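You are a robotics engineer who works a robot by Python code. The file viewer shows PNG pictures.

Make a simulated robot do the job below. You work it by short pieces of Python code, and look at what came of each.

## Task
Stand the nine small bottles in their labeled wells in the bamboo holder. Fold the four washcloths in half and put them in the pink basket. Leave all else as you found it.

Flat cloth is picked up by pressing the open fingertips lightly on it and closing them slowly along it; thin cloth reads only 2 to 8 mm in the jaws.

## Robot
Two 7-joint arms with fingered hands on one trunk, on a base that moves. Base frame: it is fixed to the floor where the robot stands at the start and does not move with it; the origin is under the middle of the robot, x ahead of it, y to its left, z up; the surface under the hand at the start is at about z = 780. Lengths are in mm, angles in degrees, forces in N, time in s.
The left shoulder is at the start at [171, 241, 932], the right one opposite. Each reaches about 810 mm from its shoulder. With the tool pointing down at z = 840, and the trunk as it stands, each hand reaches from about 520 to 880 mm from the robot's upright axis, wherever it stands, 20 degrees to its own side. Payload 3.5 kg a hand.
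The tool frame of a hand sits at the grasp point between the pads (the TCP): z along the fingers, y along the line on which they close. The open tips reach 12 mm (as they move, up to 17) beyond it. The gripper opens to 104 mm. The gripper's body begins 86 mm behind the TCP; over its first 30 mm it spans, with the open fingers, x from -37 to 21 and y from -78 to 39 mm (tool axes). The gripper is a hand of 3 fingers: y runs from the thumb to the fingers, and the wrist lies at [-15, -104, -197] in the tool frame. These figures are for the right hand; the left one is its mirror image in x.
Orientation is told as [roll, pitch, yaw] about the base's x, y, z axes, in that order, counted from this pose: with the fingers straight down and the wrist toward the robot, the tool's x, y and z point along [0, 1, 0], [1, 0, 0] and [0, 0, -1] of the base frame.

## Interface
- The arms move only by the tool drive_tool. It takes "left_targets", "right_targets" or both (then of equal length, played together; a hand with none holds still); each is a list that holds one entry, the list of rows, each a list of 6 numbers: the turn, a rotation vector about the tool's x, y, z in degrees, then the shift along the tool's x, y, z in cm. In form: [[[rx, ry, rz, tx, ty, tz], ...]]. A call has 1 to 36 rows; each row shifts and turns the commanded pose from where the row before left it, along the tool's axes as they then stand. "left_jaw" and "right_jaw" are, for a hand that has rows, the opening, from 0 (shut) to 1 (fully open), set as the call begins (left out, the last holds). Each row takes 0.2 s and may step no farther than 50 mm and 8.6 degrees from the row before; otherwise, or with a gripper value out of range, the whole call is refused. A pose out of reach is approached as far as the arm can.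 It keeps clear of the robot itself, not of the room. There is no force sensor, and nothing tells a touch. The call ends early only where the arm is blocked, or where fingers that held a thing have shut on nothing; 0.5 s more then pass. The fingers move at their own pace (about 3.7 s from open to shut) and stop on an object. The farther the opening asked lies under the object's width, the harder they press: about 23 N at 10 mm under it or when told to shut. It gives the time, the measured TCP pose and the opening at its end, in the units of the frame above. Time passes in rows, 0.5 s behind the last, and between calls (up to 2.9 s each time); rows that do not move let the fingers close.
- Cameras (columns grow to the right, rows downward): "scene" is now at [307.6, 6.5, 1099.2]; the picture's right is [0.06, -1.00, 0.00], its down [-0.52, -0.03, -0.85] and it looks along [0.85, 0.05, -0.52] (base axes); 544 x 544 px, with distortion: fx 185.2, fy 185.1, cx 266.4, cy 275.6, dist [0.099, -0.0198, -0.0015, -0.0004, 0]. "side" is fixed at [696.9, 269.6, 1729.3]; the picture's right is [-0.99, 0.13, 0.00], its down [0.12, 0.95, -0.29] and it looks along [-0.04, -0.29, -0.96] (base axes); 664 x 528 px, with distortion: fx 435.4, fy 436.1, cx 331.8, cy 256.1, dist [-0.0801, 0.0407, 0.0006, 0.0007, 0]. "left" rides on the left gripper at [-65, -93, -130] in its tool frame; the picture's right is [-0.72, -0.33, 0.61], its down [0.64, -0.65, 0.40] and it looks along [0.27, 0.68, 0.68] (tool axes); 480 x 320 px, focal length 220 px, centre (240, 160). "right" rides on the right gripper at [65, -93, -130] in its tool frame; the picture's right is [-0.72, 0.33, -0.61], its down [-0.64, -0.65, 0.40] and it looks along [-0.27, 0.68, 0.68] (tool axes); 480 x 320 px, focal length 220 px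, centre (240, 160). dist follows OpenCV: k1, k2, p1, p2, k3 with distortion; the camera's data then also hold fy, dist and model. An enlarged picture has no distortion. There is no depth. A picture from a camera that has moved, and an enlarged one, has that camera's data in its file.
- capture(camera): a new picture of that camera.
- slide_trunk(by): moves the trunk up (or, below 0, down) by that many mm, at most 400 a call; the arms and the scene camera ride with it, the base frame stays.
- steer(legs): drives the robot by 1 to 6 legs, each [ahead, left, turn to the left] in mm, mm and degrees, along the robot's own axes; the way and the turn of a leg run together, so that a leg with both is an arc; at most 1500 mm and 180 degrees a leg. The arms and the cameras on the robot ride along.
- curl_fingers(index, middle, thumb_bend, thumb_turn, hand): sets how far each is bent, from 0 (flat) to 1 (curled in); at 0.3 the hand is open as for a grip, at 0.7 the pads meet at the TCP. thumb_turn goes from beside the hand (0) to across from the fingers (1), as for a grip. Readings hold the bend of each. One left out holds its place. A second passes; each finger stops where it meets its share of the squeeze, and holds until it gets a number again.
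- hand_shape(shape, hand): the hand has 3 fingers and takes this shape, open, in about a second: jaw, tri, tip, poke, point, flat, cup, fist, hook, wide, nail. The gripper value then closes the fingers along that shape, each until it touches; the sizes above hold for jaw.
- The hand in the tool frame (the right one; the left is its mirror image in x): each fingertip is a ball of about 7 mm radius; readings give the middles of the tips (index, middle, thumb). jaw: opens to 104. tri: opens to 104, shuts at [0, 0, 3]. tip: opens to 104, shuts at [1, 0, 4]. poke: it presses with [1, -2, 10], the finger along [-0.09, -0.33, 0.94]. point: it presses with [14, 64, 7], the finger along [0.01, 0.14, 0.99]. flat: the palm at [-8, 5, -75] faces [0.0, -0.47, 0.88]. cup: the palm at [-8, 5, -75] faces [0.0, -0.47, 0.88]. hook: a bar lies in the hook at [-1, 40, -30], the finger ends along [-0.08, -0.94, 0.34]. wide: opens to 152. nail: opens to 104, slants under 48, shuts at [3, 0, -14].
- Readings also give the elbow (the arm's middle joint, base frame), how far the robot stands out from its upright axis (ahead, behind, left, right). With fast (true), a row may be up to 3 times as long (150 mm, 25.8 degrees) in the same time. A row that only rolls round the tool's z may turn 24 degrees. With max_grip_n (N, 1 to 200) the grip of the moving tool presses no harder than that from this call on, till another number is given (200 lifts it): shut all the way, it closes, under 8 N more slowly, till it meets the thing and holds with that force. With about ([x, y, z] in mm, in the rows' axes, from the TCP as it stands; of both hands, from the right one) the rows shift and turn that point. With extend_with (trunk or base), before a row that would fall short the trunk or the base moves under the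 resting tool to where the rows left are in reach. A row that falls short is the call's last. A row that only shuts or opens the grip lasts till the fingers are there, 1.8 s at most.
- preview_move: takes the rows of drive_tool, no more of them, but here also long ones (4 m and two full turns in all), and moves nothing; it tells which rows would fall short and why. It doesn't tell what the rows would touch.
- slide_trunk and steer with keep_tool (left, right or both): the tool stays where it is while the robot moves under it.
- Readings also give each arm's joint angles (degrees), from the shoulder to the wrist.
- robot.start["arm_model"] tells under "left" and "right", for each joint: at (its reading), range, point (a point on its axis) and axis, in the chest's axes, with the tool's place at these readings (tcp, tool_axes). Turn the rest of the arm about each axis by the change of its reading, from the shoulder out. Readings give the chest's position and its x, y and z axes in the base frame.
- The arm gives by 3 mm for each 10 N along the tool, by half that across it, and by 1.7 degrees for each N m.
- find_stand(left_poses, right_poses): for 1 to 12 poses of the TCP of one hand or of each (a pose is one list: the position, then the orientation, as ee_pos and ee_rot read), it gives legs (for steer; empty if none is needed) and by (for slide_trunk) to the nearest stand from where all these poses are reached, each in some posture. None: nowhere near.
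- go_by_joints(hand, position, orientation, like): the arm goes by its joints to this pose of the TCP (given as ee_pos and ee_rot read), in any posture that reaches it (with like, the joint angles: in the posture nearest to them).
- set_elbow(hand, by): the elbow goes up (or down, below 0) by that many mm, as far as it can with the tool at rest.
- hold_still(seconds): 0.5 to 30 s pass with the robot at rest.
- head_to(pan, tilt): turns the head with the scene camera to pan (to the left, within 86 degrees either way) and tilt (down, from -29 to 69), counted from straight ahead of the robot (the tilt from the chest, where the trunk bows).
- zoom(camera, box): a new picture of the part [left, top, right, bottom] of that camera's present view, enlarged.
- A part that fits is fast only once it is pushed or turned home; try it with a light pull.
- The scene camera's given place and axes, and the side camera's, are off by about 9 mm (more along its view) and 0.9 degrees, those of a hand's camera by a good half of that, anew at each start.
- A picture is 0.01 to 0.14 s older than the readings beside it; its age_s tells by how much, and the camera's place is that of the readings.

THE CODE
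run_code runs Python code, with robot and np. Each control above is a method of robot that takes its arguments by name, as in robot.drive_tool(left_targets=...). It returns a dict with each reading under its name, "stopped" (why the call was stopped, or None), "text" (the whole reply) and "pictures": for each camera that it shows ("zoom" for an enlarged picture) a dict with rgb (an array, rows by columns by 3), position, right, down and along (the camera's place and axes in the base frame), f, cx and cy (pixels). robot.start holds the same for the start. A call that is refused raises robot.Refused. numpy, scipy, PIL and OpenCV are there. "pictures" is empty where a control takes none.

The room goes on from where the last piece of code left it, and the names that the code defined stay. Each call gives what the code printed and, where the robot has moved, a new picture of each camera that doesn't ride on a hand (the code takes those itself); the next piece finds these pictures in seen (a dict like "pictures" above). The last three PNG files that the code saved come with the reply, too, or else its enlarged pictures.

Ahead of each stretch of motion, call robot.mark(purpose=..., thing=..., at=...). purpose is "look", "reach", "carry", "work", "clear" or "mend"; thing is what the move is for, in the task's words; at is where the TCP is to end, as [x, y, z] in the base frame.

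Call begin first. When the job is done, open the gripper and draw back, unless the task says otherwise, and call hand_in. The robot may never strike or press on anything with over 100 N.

Request:
begin()

```text
The code runs in /workdir/runs/start0.
time_s: 0.0
left_ee_pos: [459.9, 109.9, 976.7]
left_ee_rot: [0.0, 0.0, 0.0]
left_finger_gap: 103.7
left_shape: jaw
left_bend: [0.3, 0.3, 0.3, 0.97]
left_fingertips: [[-6.0, 58.1, 3.3], [11.3, 59.2, 4.2], [0.4, -58.7, 2.6]]
left_joint angles: [155.0, 36.1, -75.7, 123.7, 100.9, -101.9, 89.0]
left_elbow: [367.0, 396.0, 1104.0]
right_ee_pos: [519.8, -264.4, 1035.0]
right_ee_rot: [0.0, 0.0, 0.0]
right_finger_gap: 103.7
right_shape: jaw
right_bend: [0.3, 0.3, 0.3, 0.97]
right_fingertips: [[5.6, 57.2, 3.2], [-11.6, 58.6, 3.2], [-0.2, -59.0, 1.9]]
right_joint angles: [157.2, 56.4, -78.6, 107.8, 97.5, -103.9, 52.6]
right_elbow: [309.0, -476.0, 1064.0]
trunk travel left (down, up): [-35.0, 719.0]
robot x, y, heading: [-3.0, -2.4, 0.3]
stands out: [600.0, 240.0, 460.0, 540.0]
chest position: [153.3, 0.0, 940.7]
chest axes: [[0.9048, 0.0, -0.4259], [0.0, 1.0, 0.0], [0.4259, 0.0, 0.9048]]
head pan, tilt: [3.7, 31.4]
at 0 s; pictures: scene, side
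```

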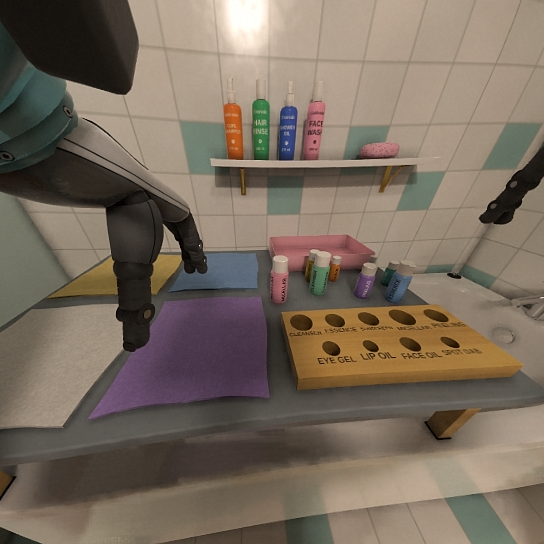

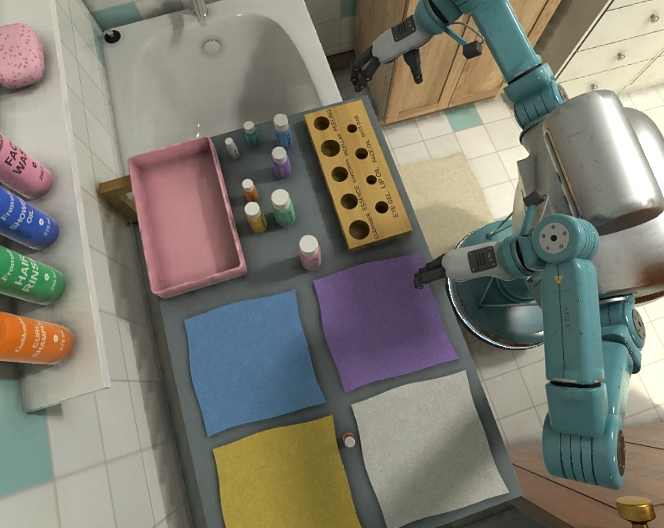

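```python
print(robot.start.keys())
for k,v in robot.start['pictures'].items():
    print(k,{a:(b if a!='rgb' else b.shape) for a,b in v.items()})
print(robot.start['arm_model'])
z1=robot.zoom(camera='scene',box=[260,230,430,330])
z2=robot.zoom(camera='scene',box=[275,280,525,400])
z3=robot.zoom(camera='side',box=[210,90,420,290])
for z in (z1,z2,z3):
    print({a:(b if a!='rgb' else b.shape) for a,b in z['pictures']['zoom'].items()})
```

```text
dict_keys(['stopped', 'text', 'time_s', 'left_ee_pos', 'left_ee_rot', 'left_finger_gap', 'left_shape', 'left_bend', 'left_fingertips', 'left_joint angles', 'left_elbow', 'right_ee_pos', 'right_ee_rot', 'right_finger_gap', 'right_shape', 'right_bend', 'right_fingertips', 'right_joint angles', 'right_elbow', 'trunk travel left (down, up)', 'robot x, y, heading', 'stands out', 'chest position', 'chest axes', 'head pan, tilt', 'pictures', 'arm_model'])
scene {'position': array([ 307.6,    6.5, 1099.2]), 'right': array([ 0.064 , -0.9979,  0.    ]), 'down': array([-0.5194, -0.0333, -0.8539]), 'along': array([ 0.8521,  0.0547, -0.5204]), 'f': 185.2, 'cx': 266.4, 'cy': 275.6, 'fy': 185.1, 'dist': array([ 0.099 , -0.0198, -0.0015, -0.0004,  0.    ]), 'model': 'radial', 'age_s': 0.048, 'rgb': (544, 544, 3)}
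right {'position': array([ 427.2, -199.6, 1164.9]), 'right': array([ 0.3263, -0.7187,  0.614 ]), 'down': array([-0.6523, -0.6413, -0.404 ]), 'along': array([ 0.684 , -0.2687, -0.6781]), 'f': 220.5, 'cx': 240.0, 'cy': 160.0, 'age_s': 0.028, 'rgb': (320, 480, 3)}
left {'position': array([ 366.7,   46.3, 1106.2]), 'right': array([-0.3258, -0.7199, -0.6129]), 'down': array([-0.6536,  0.6399, -0.4041]), 'along': array([ 0.6832,  0.269 , -0.679 ]), 'f': 220.5, 'cx': 240.0, 'cy': 160.0, 'age_s': 0.018, 'rgb': (320, 480, 3)}
side {'position': array([ 696.9,  269.6, 1729.3]), 'right': array([-0.9916,  0.1294,  0.    ]), 'down': array([ 0.1238,  0.9487, -0.2911]), 'along': array([-0.0377, -0.2887, -0.9567]), 'f': 435.4, 'cx': 331.8, 'cy': 256.1, 'fy': 436.1, 'dist': array([-0.0801,  0.0407,  0.0006,  0.0007,  0.    ]), 'model': 'radial', 'age_s': 0.112, 'rgb': (528, 664, 3)}
{'left': {'at': [154.96, 36.11, -75.71, 123.66, 100.86, -101.92, 89.01], 'range': [[-66.0, 170.0], [-23.0, 147.0], [-147.0, 147.0], [2.0, 144.0], [-164.0, 164.0], [-115.0, 115.0], [-172.0, 172.0]], 'point': [[20.0, 173.5, 0.0], [20.0, 240.5, 0.0], [50.9, 293.8, 66.2], [123.6, 395.8, 238.6], [116.6, 310.3, 276.0], [83.5, 125.1, 297.2], [132.2, 125.1, 271.6]], 'axis': [[0.0, -1.0, 0.0], [-0.906, 0.0, 0.4232], [-0.3419, -0.5894, -0.7319], [0.9396, -0.1994, -0.2783], [0.1744, 0.9783, -0.112], [-0.4664, -0.0181, -0.8844], [-0.8846, -0.0001, 0.4664]], 'slides': [False, False, False, False, False, False, False], 'tcp': [262.0, 110.0, 163.2], 'tool_axes': [[-0.0004, 1.0, -0.0006], [0.9049, 0.0006, 0.4257], [0.4257, -0.0004, -0.9049]]}, 'right': {'at': [157.18, 56.4, -78.55, 107.82, 97.53, -103.94, 52.6], 'range': [[-66.0, 170.0], [-23.0, 147.0], [-147.0, 147.0], [2.0, 144.0], [-164.0, 164.0], [-115.0, 115.0], [-172.0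, 172.0]], 'point': [[20.0, -173.5, 0.0], [20.0, -240.5, 0.0], [39.4, -315.9, 46.1], [88.6, -476.2, 177.7], [101.1, -425.5, 255.3], [112.8, -279.5, 375.3], [161.4, -279.5, 349.7]], 'axis': [[0.0, -1.0, 0.0], [0.9217, 0.0, -0.3879], [0.2146, -0.8329, 0.51], [-0.9675, -0.1098, 0.2278], [0.0616, 0.7712, 0.6336], [0.3699, -0.6072, 0.7032], [0.8849, -0.0003, -0.4658]], 'slides': [False, False, False, False, False, False, False], 'tcp': [291.4, -264.4, 241.4], 'tool_axes': [[0.0002, 1.0, -0.0004], [0.9045, 0.0, 0.4264], [0.4264, -0.0004, -0.9045]]}}
{'position': array([ 307.6,    6.5, 1099.2]), 'right': array([ 0.064 , -0.9979,  0.    ]), 'down': array([-0.5194, -0.0333, -0.8539]), 'along': array([ 0.8521,  0.0547, -0.5204]), 'f': 625.8, 'cx': 21.6, 'cy': 257.1, 'age_s': 0.048, 'rgb': (544, 544, 3)}
{'position': array([ 307.6,    6.5, 1099.2]), 'right': array([ 0.064 , -0.9979,  0.    ]), 'down': array([-0.5194, -0.0333, -0.8539]), 'along': array([ 0.8521,  0.0547, -0.5204]), 'f': 446.7, 'cx': -20.1, 'cy': 121.6, 'age_s': 0.048, 'rgb': (544, 544, 3)}
{'position': array([ 696.9,  269.6, 1729.3]), 'right': array([-0.9916,  0.1294,  0.    ]), 'down': array([ 0.1238,  0.9487, -0.2911]), 'along': array([-0.0377, -0.2887, -0.9567]), 'f': 1123.8, 'cx': 376.6, 'cy': 435.4, 'age_s': 0.112, 'rgb': (524, 664, 3)}
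at 0 s; pictures: 002_zoom.png, 003_zoom.png, 004_zoom.png
```

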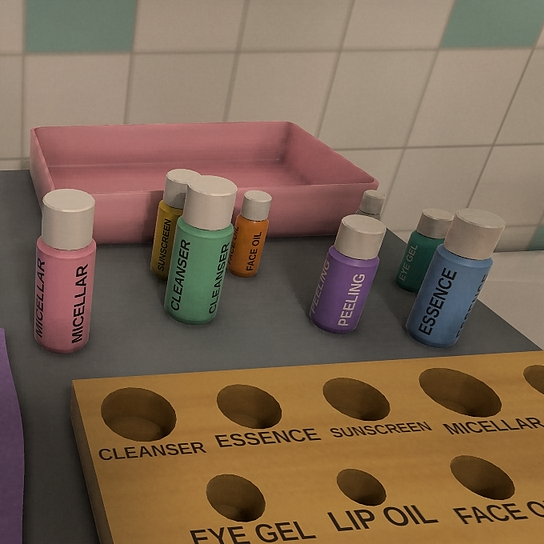

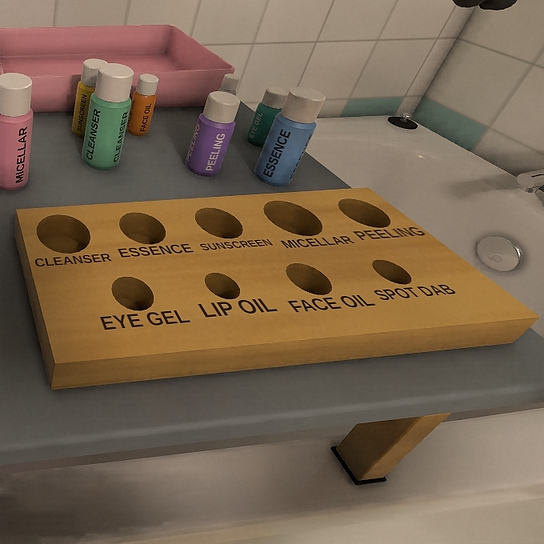

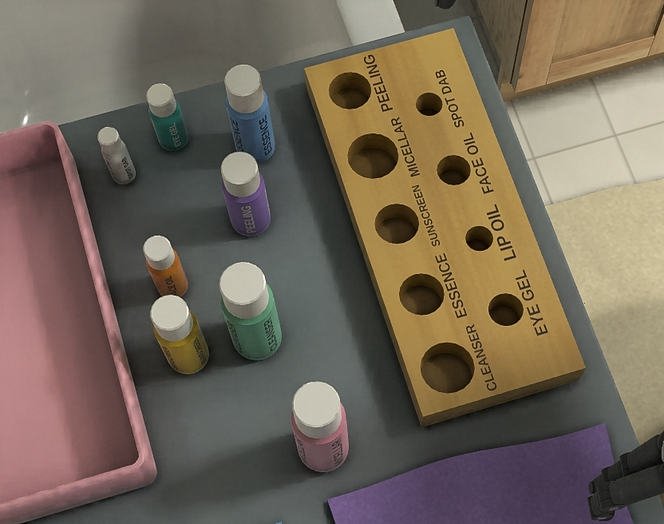

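```python
from PIL import Image
import cv2
def save(p,name,s=1):
    im=Image.fromarray(p['rgb'] if isinstance(p,dict) else p)
    if s!=1: im=im.resize((int(im.width*s),int(im.height*s)),Image.LANCZOS)
    im.save(name)
z4=robot.zoom(camera='side',box=[320,410,380,470])
z5=robot.zoom(camera='side',box=[210,110,300,190])
L=robot.start['pictures']['left'];R=robot.start['pictures']['right']
save(np.vstack([L['rgb'],R['rgb']]),'hands.png',2)
save(z4['pictures']['zoom'],'a.png');save(z5['pictures']['zoom'],'b.png')
```

```text
at 0 s; pictures: hands.png, a.png, b.png
```

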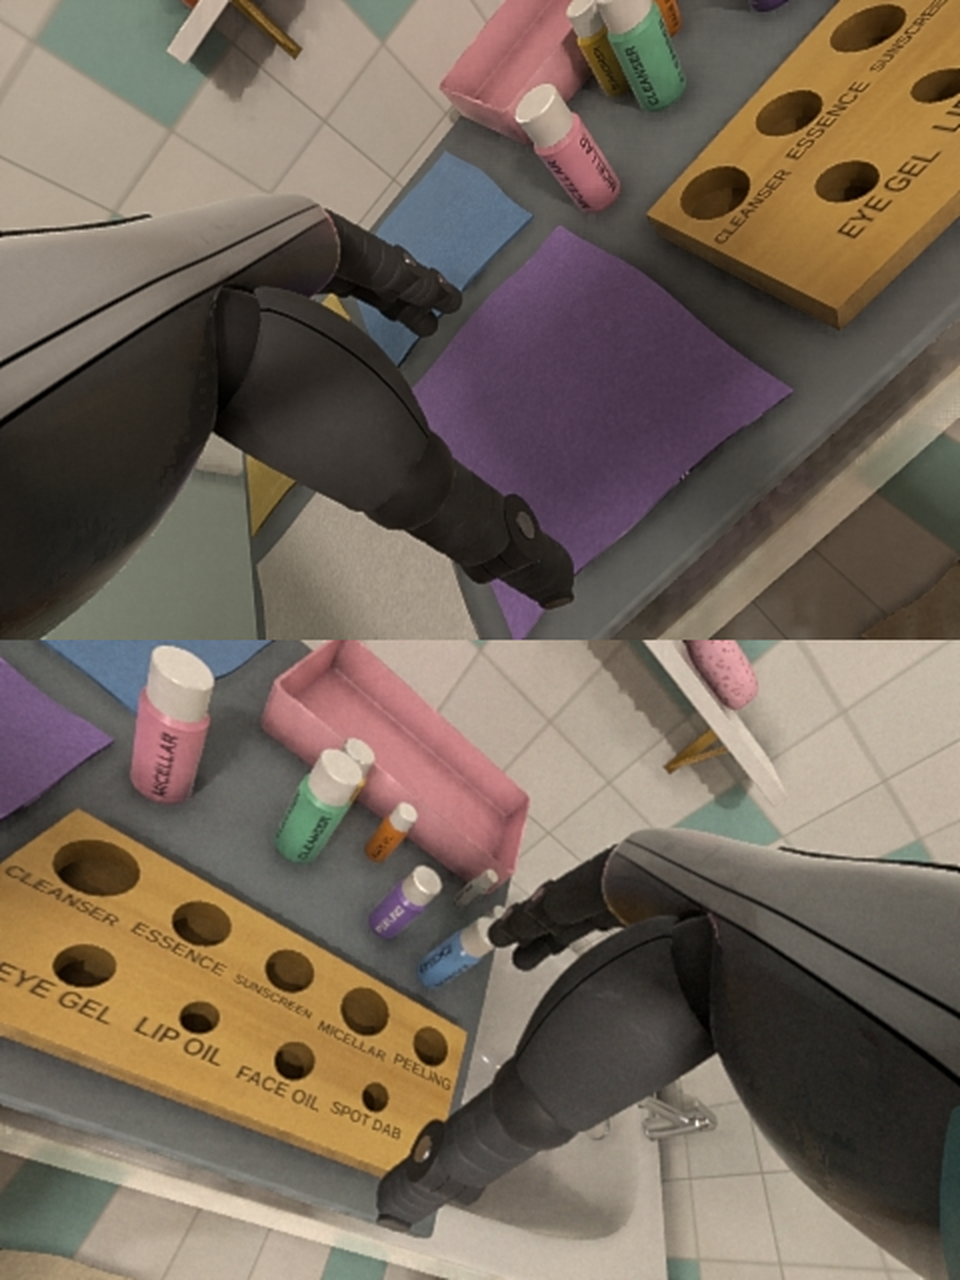

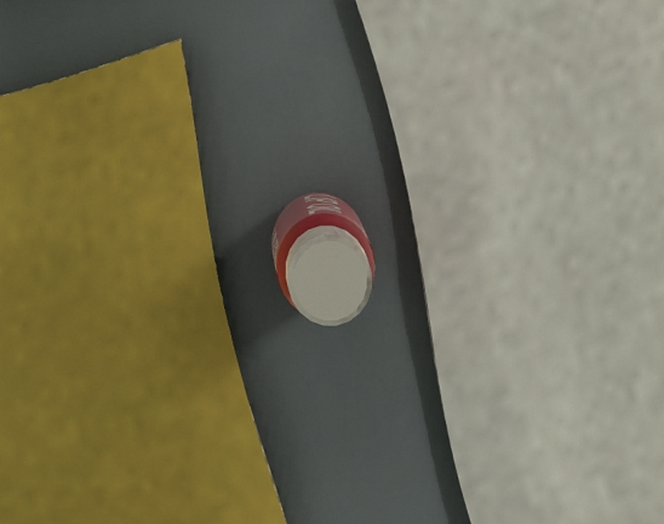

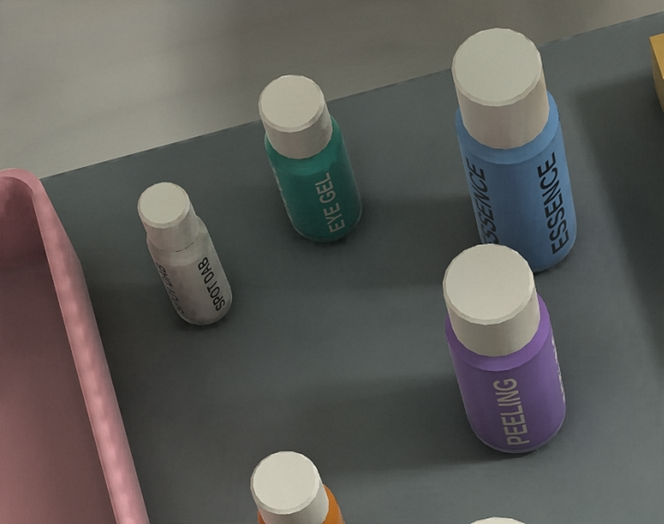

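```python
from scipy.spatial.transform import Rotation as Rot
from scipy.optimize import least_squares
def Zm(cam,box): return robot.zoom(camera=cam,box=box)['pictures']['zoom']
def Rm(p): return np.array([p['right'],p['down'],p['along']],float)
def ray(p,u,v):
    fy=p.get('fy',p['f'])
    if 'dist' in p and p['dist'] is not None:
        K=np.array([[p['f'],0,p['cx']],[0,fy,p['cy']],[0,0,1]])
        x,y=cv2.undistortPointsIter(np.array([[[u,v]]],float),K,np.array(p['dist'],float),None,None,(3,100,1e-9))[0,0]
    else: x,y=(u-p['cx'])/p['f'],(v-p['cy'])/fy
    d=Rm(p).T@np.array([x,y,1.]); return np.array(p['position'],float),d/np.linalg.norm(d)
def proj(p,P):
    P=np.atleast_2d(P).astype(float); c=(P-p['position'])@Rm(p).T
    x=c[:,0]/c[:,2];y=c[:,1]/c[:,2]
    if 'dist' in p and p['dist'] is not None:
        k1,k2,p1,p2,k3=p['dist'];r2=x*x+y*y;k=1+k1*r2+k2*r2**2+k3*r2**3
        x,y=x*k+2*p1*x*y+p2*(r2+2*x*x),y*k+p1*(r2+2*y*y)+2*p2*x*y
    return np.stack([p['f']*x+p['cx'],p.get('fy',p['f'])*y+p['cy']],1)
def onz(p,u,v,z):
    o,d=ray(p,u,v); return o+d*(z-o[2])/d[2]
def tri(obs):
    A=np.zeros((3,3));b=np.zeros(3);rs=[ray(*o) for o in obs]
    for o,d in rs:
        M=np.eye(3)-np.outer(d,d);A+=M;b+=M@o
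    P=np.linalg.solve(A,b)
    return P,[np.linalg.norm((np.eye(3)-np.outer(d,d))@(P-o)) for o,d in rs]
S0=robot.start['pictures']
Z={}
Z['side_h']=Zm('side',[290,90,420,260])
Z['scene_h']=Zm('scene',[275,285,525,395])
Z['right_h']=Zm('right',[0,70,250,280])
Z['left_h']=Zm('left',[310,0,480,170])
for k in Z: print(k,{a:(b if a!='rgb' else b.shape) for a,b in Z[k].items()})
save(Z['side_h'],'a.png',1.5);save(Z['right_h'],'b.png',2);save(Z['left_h'],'c.png',2)
```

```text
side_h {'position': array([ 696.9,  269.6, 1729.3]), 'right': array([-0.9916,  0.1294,  0.    ]), 'down': array([ 0.1238,  0.9487, -0.2911]), 'along': array([-0.0377, -0.2887, -0.9567]), 'f': 1324.3, 'cx': 260.5, 'cy': 511.6, 'age_s': 0.112, 'rgb': (524, 664, 3)}
scene_h {'position': array([ 307.6,    6.5, 1099.2]), 'right': array([ 0.064 , -0.9979,  0.    ]), 'down': array([-0.5194, -0.0333, -0.8539]), 'along': array([ 0.8521,  0.0547, -0.5204]), 'f': 446.9, 'cx': -20.3, 'cy': 121.6, 'age_s': 0.048, 'rgb': (544, 544, 3)}
right_h {'position': array([ 427.2, -199.6, 1164.9]), 'right': array([ 0.3263, -0.7187,  0.614 ]), 'down': array([-0.6523, -0.6413, -0.404 ]), 'along': array([ 0.684 , -0.2687, -0.6781]), 'f': 335.9, 'cx': 365.7, 'cy': 137.1, 'age_s': 0.028, 'rgb': (320, 480, 3)}
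left_h {'position': array([ 366.7,   46.3, 1106.2]), 'right': array([-0.3258, -0.7199, -0.6129]), 'down': array([-0.6536,  0.6399, -0.4041]), 'along': array([ 0.6832,  0.269 , -0.679 ]), 'f': 415.0, 'cx': 28.2, 'cy': 301.2, 'age_s': 0.018, 'rgb': (320, 480, 3)}
at 0 s; pictures: a.png, b.png, c.png
```

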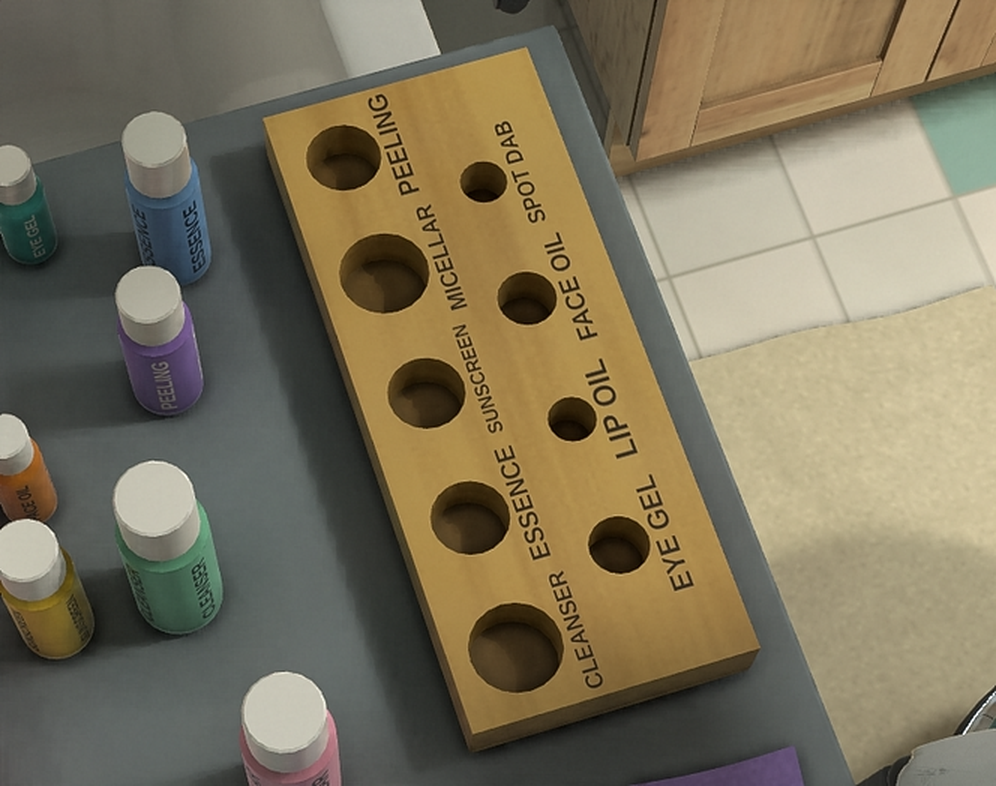

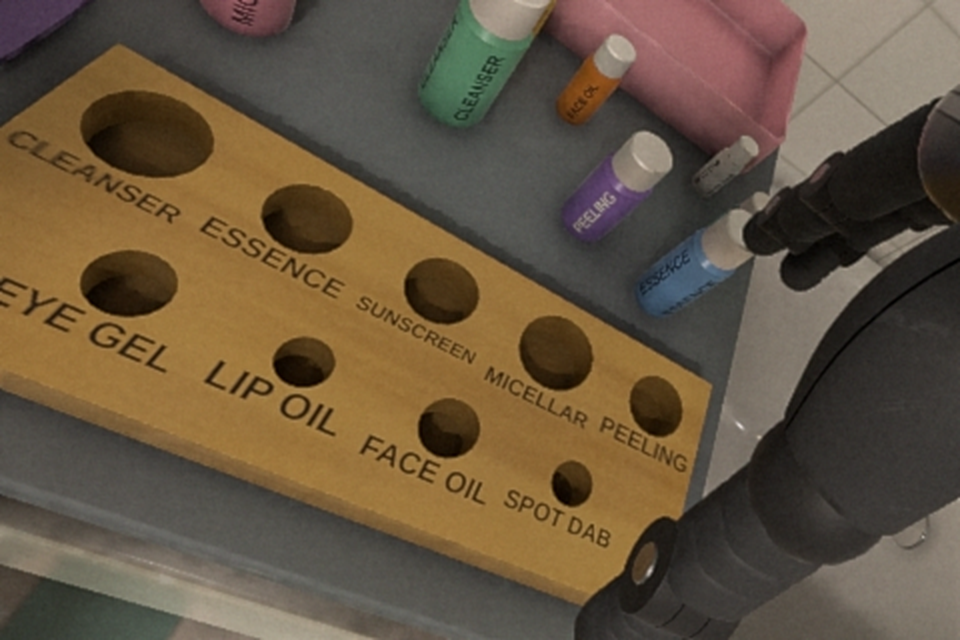

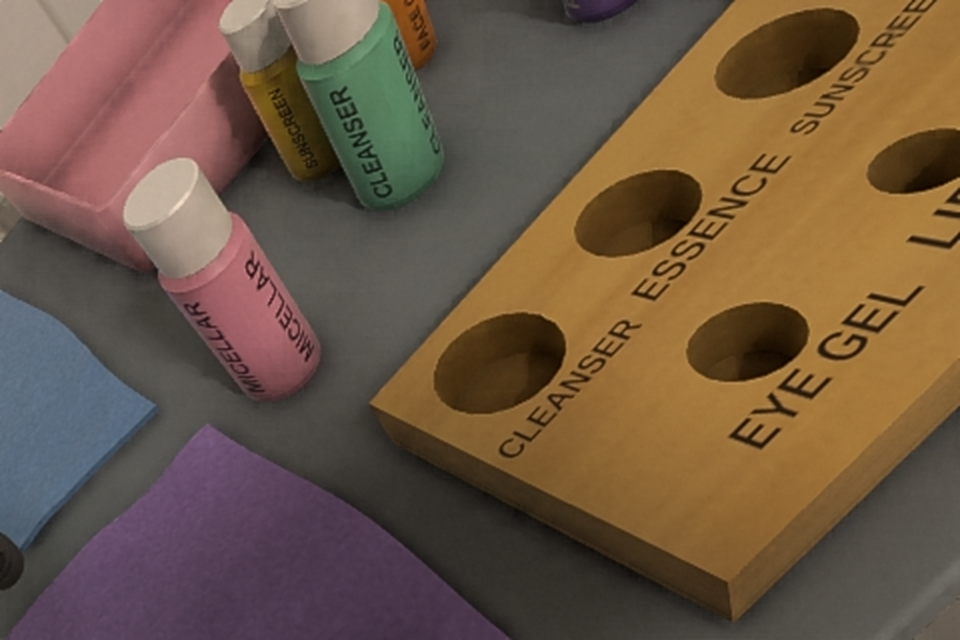

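```python
from scipy import ndimage as ndi
names=['CLEANSER','ESSENCE','SUNSCREEN','MICELLAR','PEELING','EYE GEL','LIP OIL','FACE OIL','SPOT DAB']
seed_side=dict(zip(names,np.array([(515,647),(470,517),(426,393),(384,273),(343,157),(619,545),(572,419),(527,298),(483,181)])/1.5))
seed_right=dict(zip(names,np.array([(146,134),(307,219),(441,291),(556,353),(656,405),(128,283),(304,362),(449,428),(572,483)])/2))
seed_left={k:np.array(v)/2 for k,v in {'CLEANSER':(500,362),'ESSENCE':(638,213),'SUNSCREEN':(787,54),'EYE GEL':(748,342)}.items()}
W0={}
for n in names:
    P,r=tri([(Z['side_h'],*seed_side[n]),(Z['right_h'],*seed_right[n])]); W0[n]=P
    s=''
    if n in seed_left:
        P2,r2=tri([(Z['left_h'],*seed_left[n]),(Z['right_h'],*seed_right[n])]); s=(P2.round(1),np.round(r2,1))
    print(n,P.round(1),np.round(r,1),s)
def rim(p,seed,rmax):
    g=p['rgb'].astype(float)[...,0]
    g=ndi.gaussian_filter(g,0.6)
    u,v=seed
    h,w=g.shape
    yy,xx=np.mgrid[:h,:w]
    m=(xx-u)**2+(yy-v)**2<rmax**2
    wood=np.percentile(g[m],80)
    b=(g<wood*0.72)&m
    b=ndi.binary_opening(b,np.ones((5,5)))
    lab,_=ndi.label(b); b=ndi.binary_fill_holes(lab==lab[int(v),int(u)])
    cs,_=cv2.findContours(b.astype(np.uint8),cv2.RETR_EXTERNAL,cv2.CHAIN_APPROX_NONE)
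    c=max(cs,key=len); (cx,cy),(a,bb),an=cv2.fitEllipse(cv2.convexHull(c) if len(cv2.convexHull(c))>8 else c)
    pts=[];an=np.radians(an);Rr=np.array([[np.cos(an),-np.sin(an)],[np.sin(an),np.cos(an)]])
    for t in np.linspace(0,2*np.pi,72,endpoint=False):
        q=Rr@[a/2*np.cos(t),bb/2*np.sin(t)]+[cx,cy]; nn=Rr@[np.cos(t)/a,np.sin(t)/bb];nn/=np.linalg.norm(nn)
        s=np.arange(-3.5,3.51,0.1);X=q+s[:,None]*nn
        val=ndi.map_coordinates(g,[X[:,1],X[:,0]],order=3,prefilter=False)
        d=np.gradient(val);i=np.argmax(d)
        if 3<i<len(s)-4:
            wv=np.clip(d-0.5*d[i],0,None);wv[np.abs(s-s[i])>1.5]=0
            pts.append(q+nn*(wv@s/wv.sum()))
    return np.array(pts)
def draw(p,sets,name,s=2,col=(255,0,0)):
    im=cv2.resize(p['rgb'],None,fx=s,fy=s,interpolation=cv2.INTER_CUBIC).copy()
    for pts in sets:
        for q in np.atleast_2d(pts):
            if np.all(np.abs(q)<1e4): cv2.circle(im,(int(round((q[0]+.5)*s-.5)),int(round((q[1]+.5)*s-.5))),1,col,-1)
    if name: Image.fromarray(im).save(name)
    return im
seed_scene={n:proj(Z['scene_h'],W0[n])[0] for n in names}
print(seed_scene)
seed_scene=dict(zip(names,np.array([(63,233),(142,228),(219,223),(293,218),(364,213),(133,293),(222,285),(309,278),(391,272)],float)))
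RIM={}
for cam,seeds,rm in (('side',seed_side,42),('right',seed_right,42),('left',seed_left,46),('scene',seed_scene,40)):
    for n,sd in seeds.items():
        RIM[cam,n]=rim(Z[cam+'_h'],sd,rm)
ims=[draw(Z[c+'_h'],[v for k,v in RIM.items() if k[0]==c],None) for c in ('side','scene','right','left')]
save(ims[0],'a.png');save(ims[1],'b.png');save(np.vstack(ims[2:]),'c.png')
```

```text
CLEANSER [591.1 -53.7 825.6] [3.3 3.3] (array([590.2, -50.1, 821.5]), array([0., 0.]))
ESSENCE [ 603.7 -123.5  826.8] [3. 3.] (array([ 604.1, -120.3,  820.3]), array([0.4, 0.4]))
SUNSCREEN [ 616.3 -192.8  827.2] [3.3 3.3] (array([ 616.7, -190.5,  820.2]), array([0.8, 0.8]))
MICELLAR [ 628.8 -262.2  827.6] [3.7 3.7] 
PEELING [ 641.7 -331.1  829. ] [4.3 4.3] 
EYE GEL [ 533.6 -100.1  827.3] [2.2 2.2] (array([533.5, -96.9, 819.8]), array([0.6, 0.6]))
LIP OIL [ 546.3 -169.6  828.6] [2.2 2.2] 
FACE OIL [ 558.7 -238.6  829.8] [2.7 2.7] 
SPOT DAB [ 571.4 -307.4  831. ] [3.4 3.4] 
{'CLEANSER': array([ 71.49624636, 225.37422532]), 'ESSENCE': array([151.47196301, 217.60231835]), 'SUNSCREEN': array([227.88116764, 210.74877744]), 'MICELLAR': array([302.02101391, 204.24260562]), 'PEELING': array([373.25622499, 196.75822153]), 'EYE GEL': array([144.15131385, 282.74207468]), 'LIP OIL': array([234.850505  , 272.47912213]), 'FACE OIL': array([321.54128343, 263.00102193]), 'SPOT DAB': array([404.51452379, 253.45446944])}
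at 0 s; pictures: a.png, b.png, c.png
```

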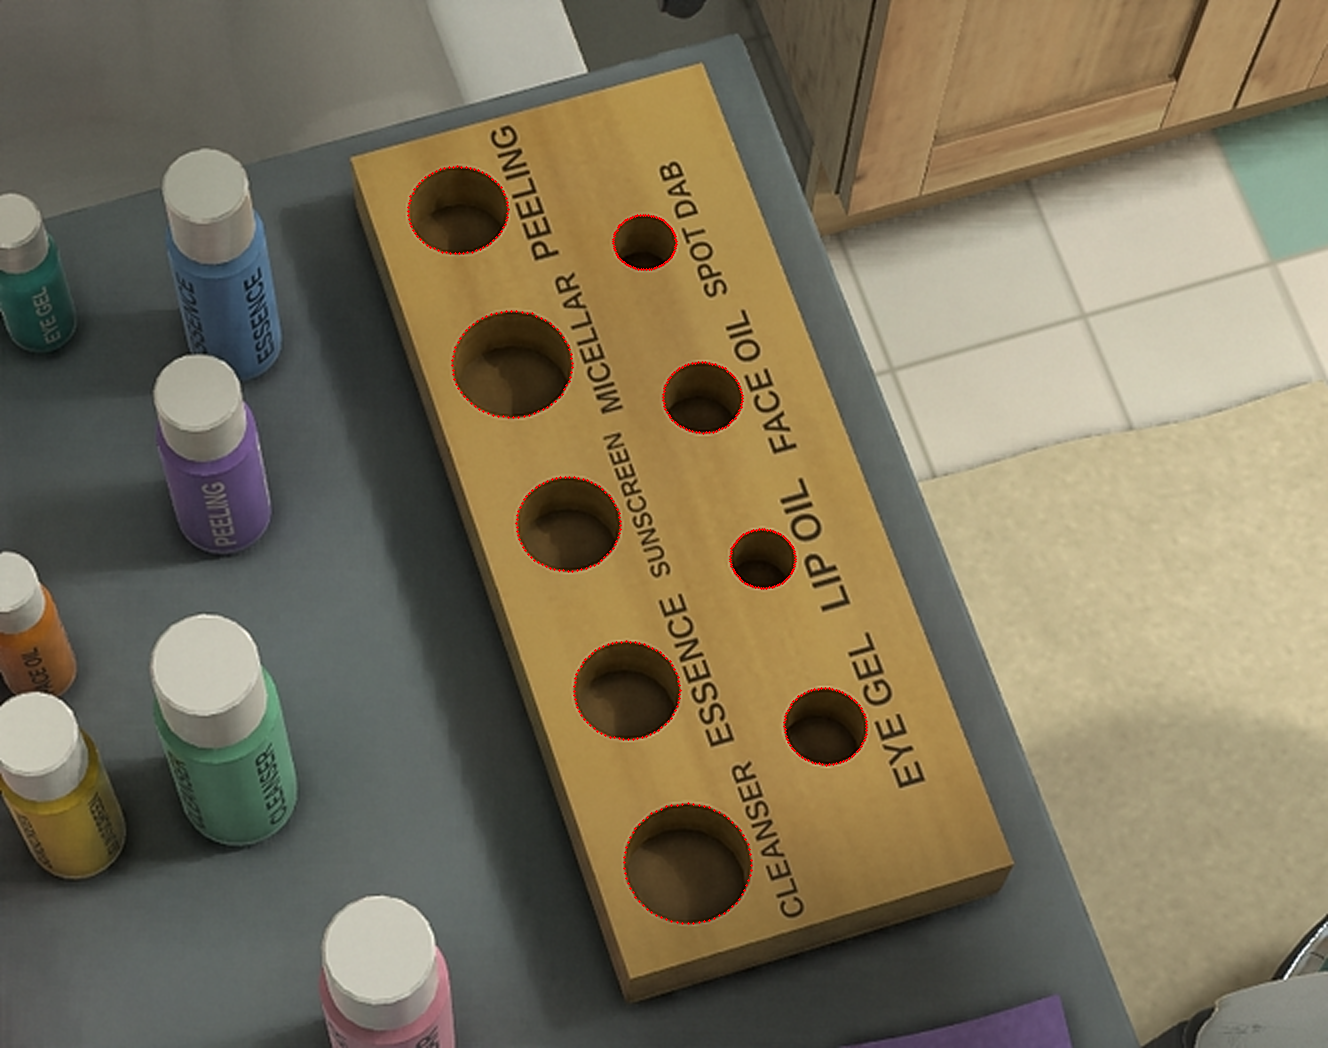

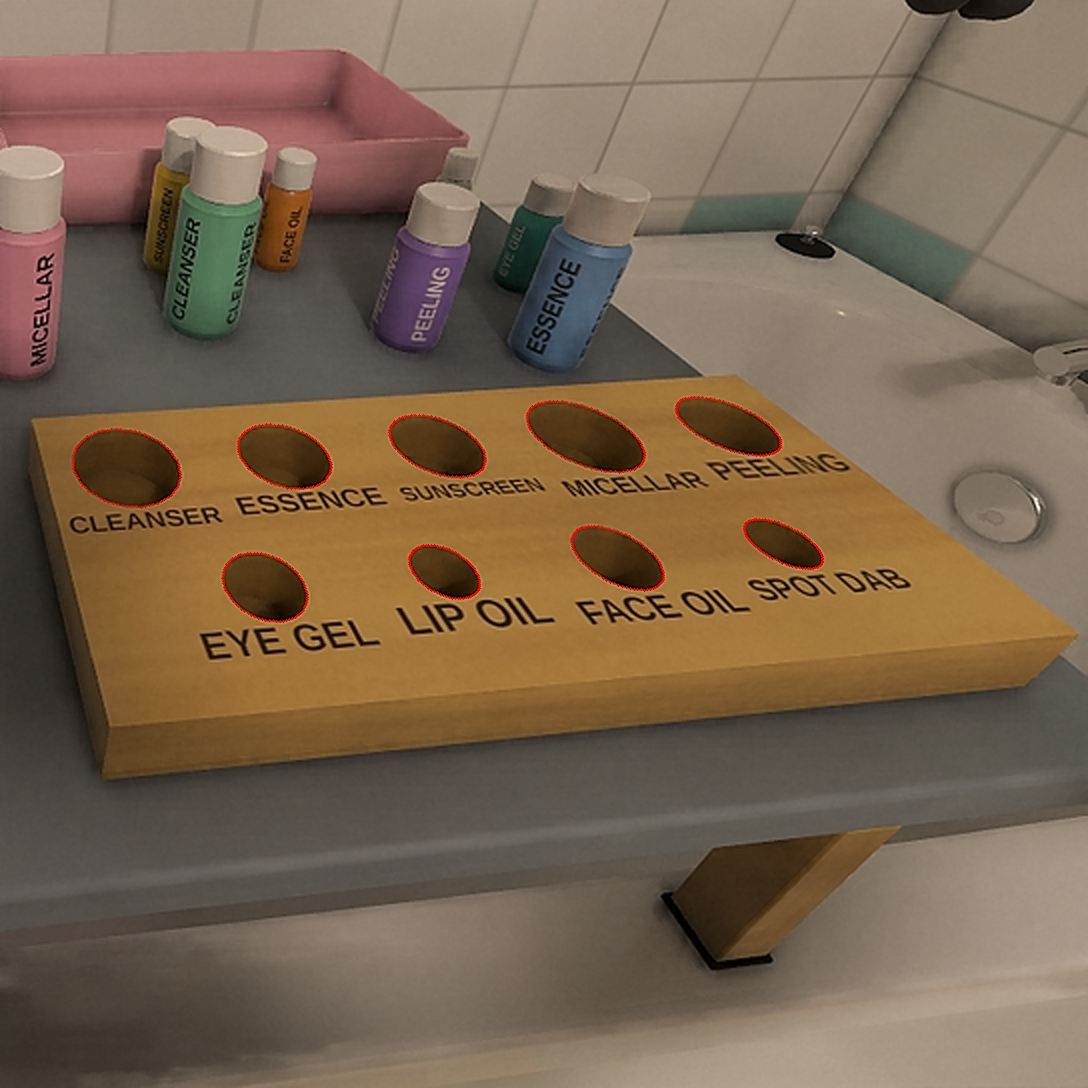

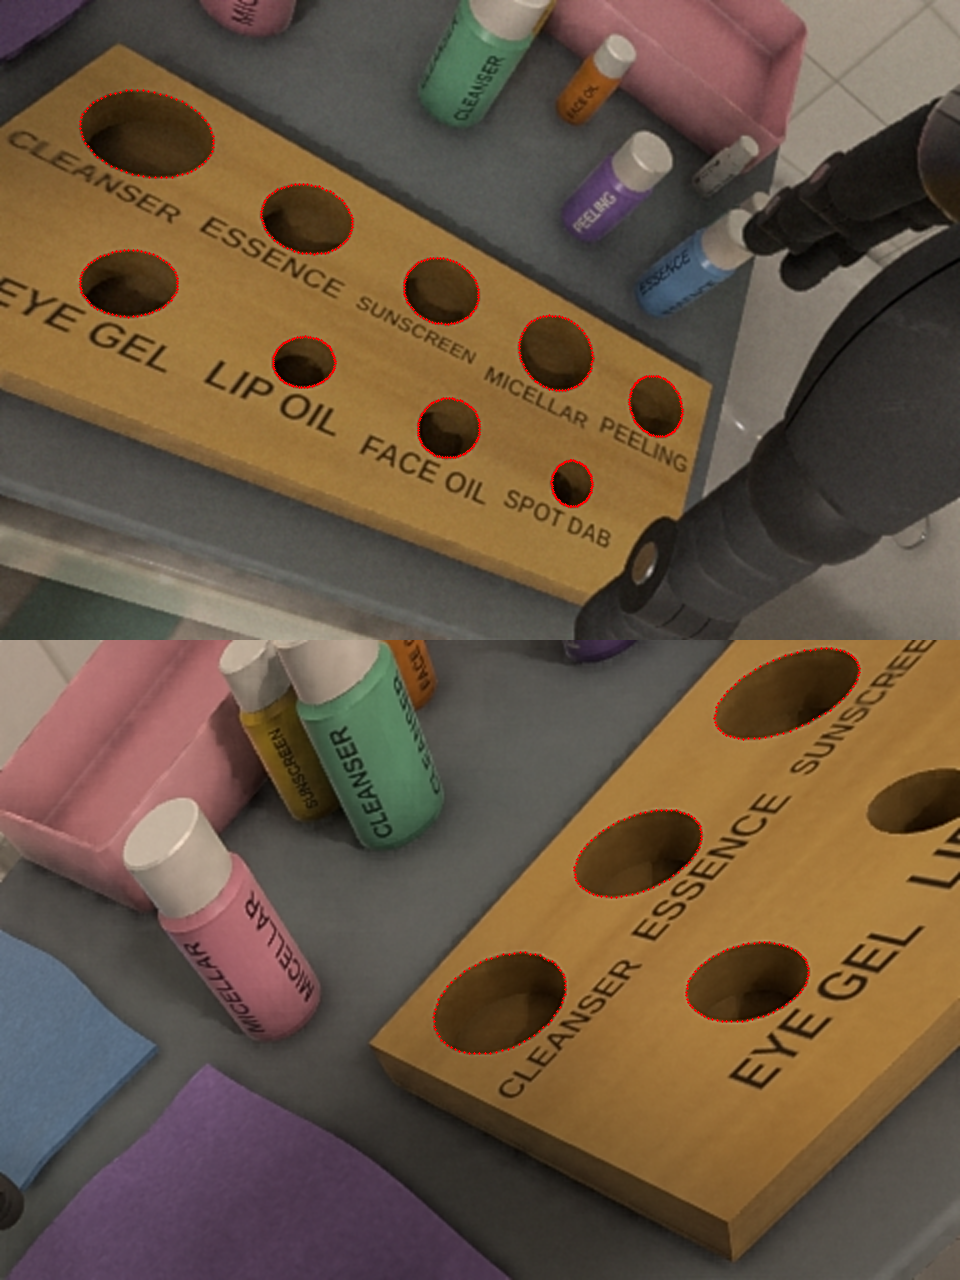

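```python
R0=np.array([[0,1,0],[1,0,0],[0,0,-1.]]).T
def Rt(rpy): return Rot.from_euler('xyz',rpy,degrees=True).as_matrix()@R0
def tips(st,h):
    return np.array(st[h+'_ee_pos'])+np.array(st[h+'_fingertips'])@Rt(st[h+'_ee_rot']).T
st=robot.start
TT={h:tips(st,h) for h in ('left','right')}
def sphere_outline(p,C,r,n=40):
    d=C-p['position'];d=d/np.linalg.norm(d);a=np.cross(d,[0,0.3,1]);a/=np.linalg.norm(a);b=np.cross(d,a)
    t=np.linspace(0,2*np.pi,n,endpoint=False)
    return proj(p,C+r*(np.outer(np.cos(t),a)+np.outer(np.sin(t),b)))
def zoomat(cam,P,half,full=None):
    p=full or robot.capture(camera=cam)['pictures'][cam]
    u,v=proj(p,P)[0];H,Wd=p['rgb'].shape[:2]
    hx=half*Wd/H
    b=[max(0,u-hx),max(0,v-half),min(Wd,u+hx),min(H,v+half)]
    return Zm(cam,[int(round(x)) for x in b])
def gam(im,g=0.55): return (255*(im/255.)**g).astype(np.uint8)
TZ={}
out=[]
for cam in ('left','right'):
    row=[]
    for nm,P in (('f',TT[cam][:2].mean(0)),('t',TT[cam][2])):
        z=zoomat(cam,P,27,S0[cam]);TZ[cam,cam,nm]=z
        zz=dict(z);zz['rgb']=gam(z['rgb'])
        row.append(draw(zz,[sphere_outline(z,c,7) for c in TT[cam]],None,1.5 if 0 else 1))
    out.append(np.hstack(row))
save(np.vstack(out),'a.png',1.5)
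for cam,half,fn in (('side',30,'b.png'),('scene',45,'c.png')):
    out=[]
    for h in ('left','right'):
        row=[]
        for nm,P in (('f',TT[h][:2].mean(0)),('t',TT[h][2])):
            u,v=proj(S0[cam],P)[0]
            if not(0<u<S0[cam]['rgb'].shape[1] and 0<v<S0[cam]['rgb'].shape[0]):
                row.append(np.zeros_like(row[0]));continue
            z=zoomat(cam,P,half,S0[cam]);TZ[cam,h,nm]=z
            zz=dict(z);zz['rgb']=gam(z['rgb'])
            row.append(draw(zz,[sphere_outline(z,c,7) for c in TT[h]],None,1))
        out.append(np.hstack(row))
    save(np.vstack(out),fn)
```

```text
at 0 s; pictures: a.png, b.png, c.png
```

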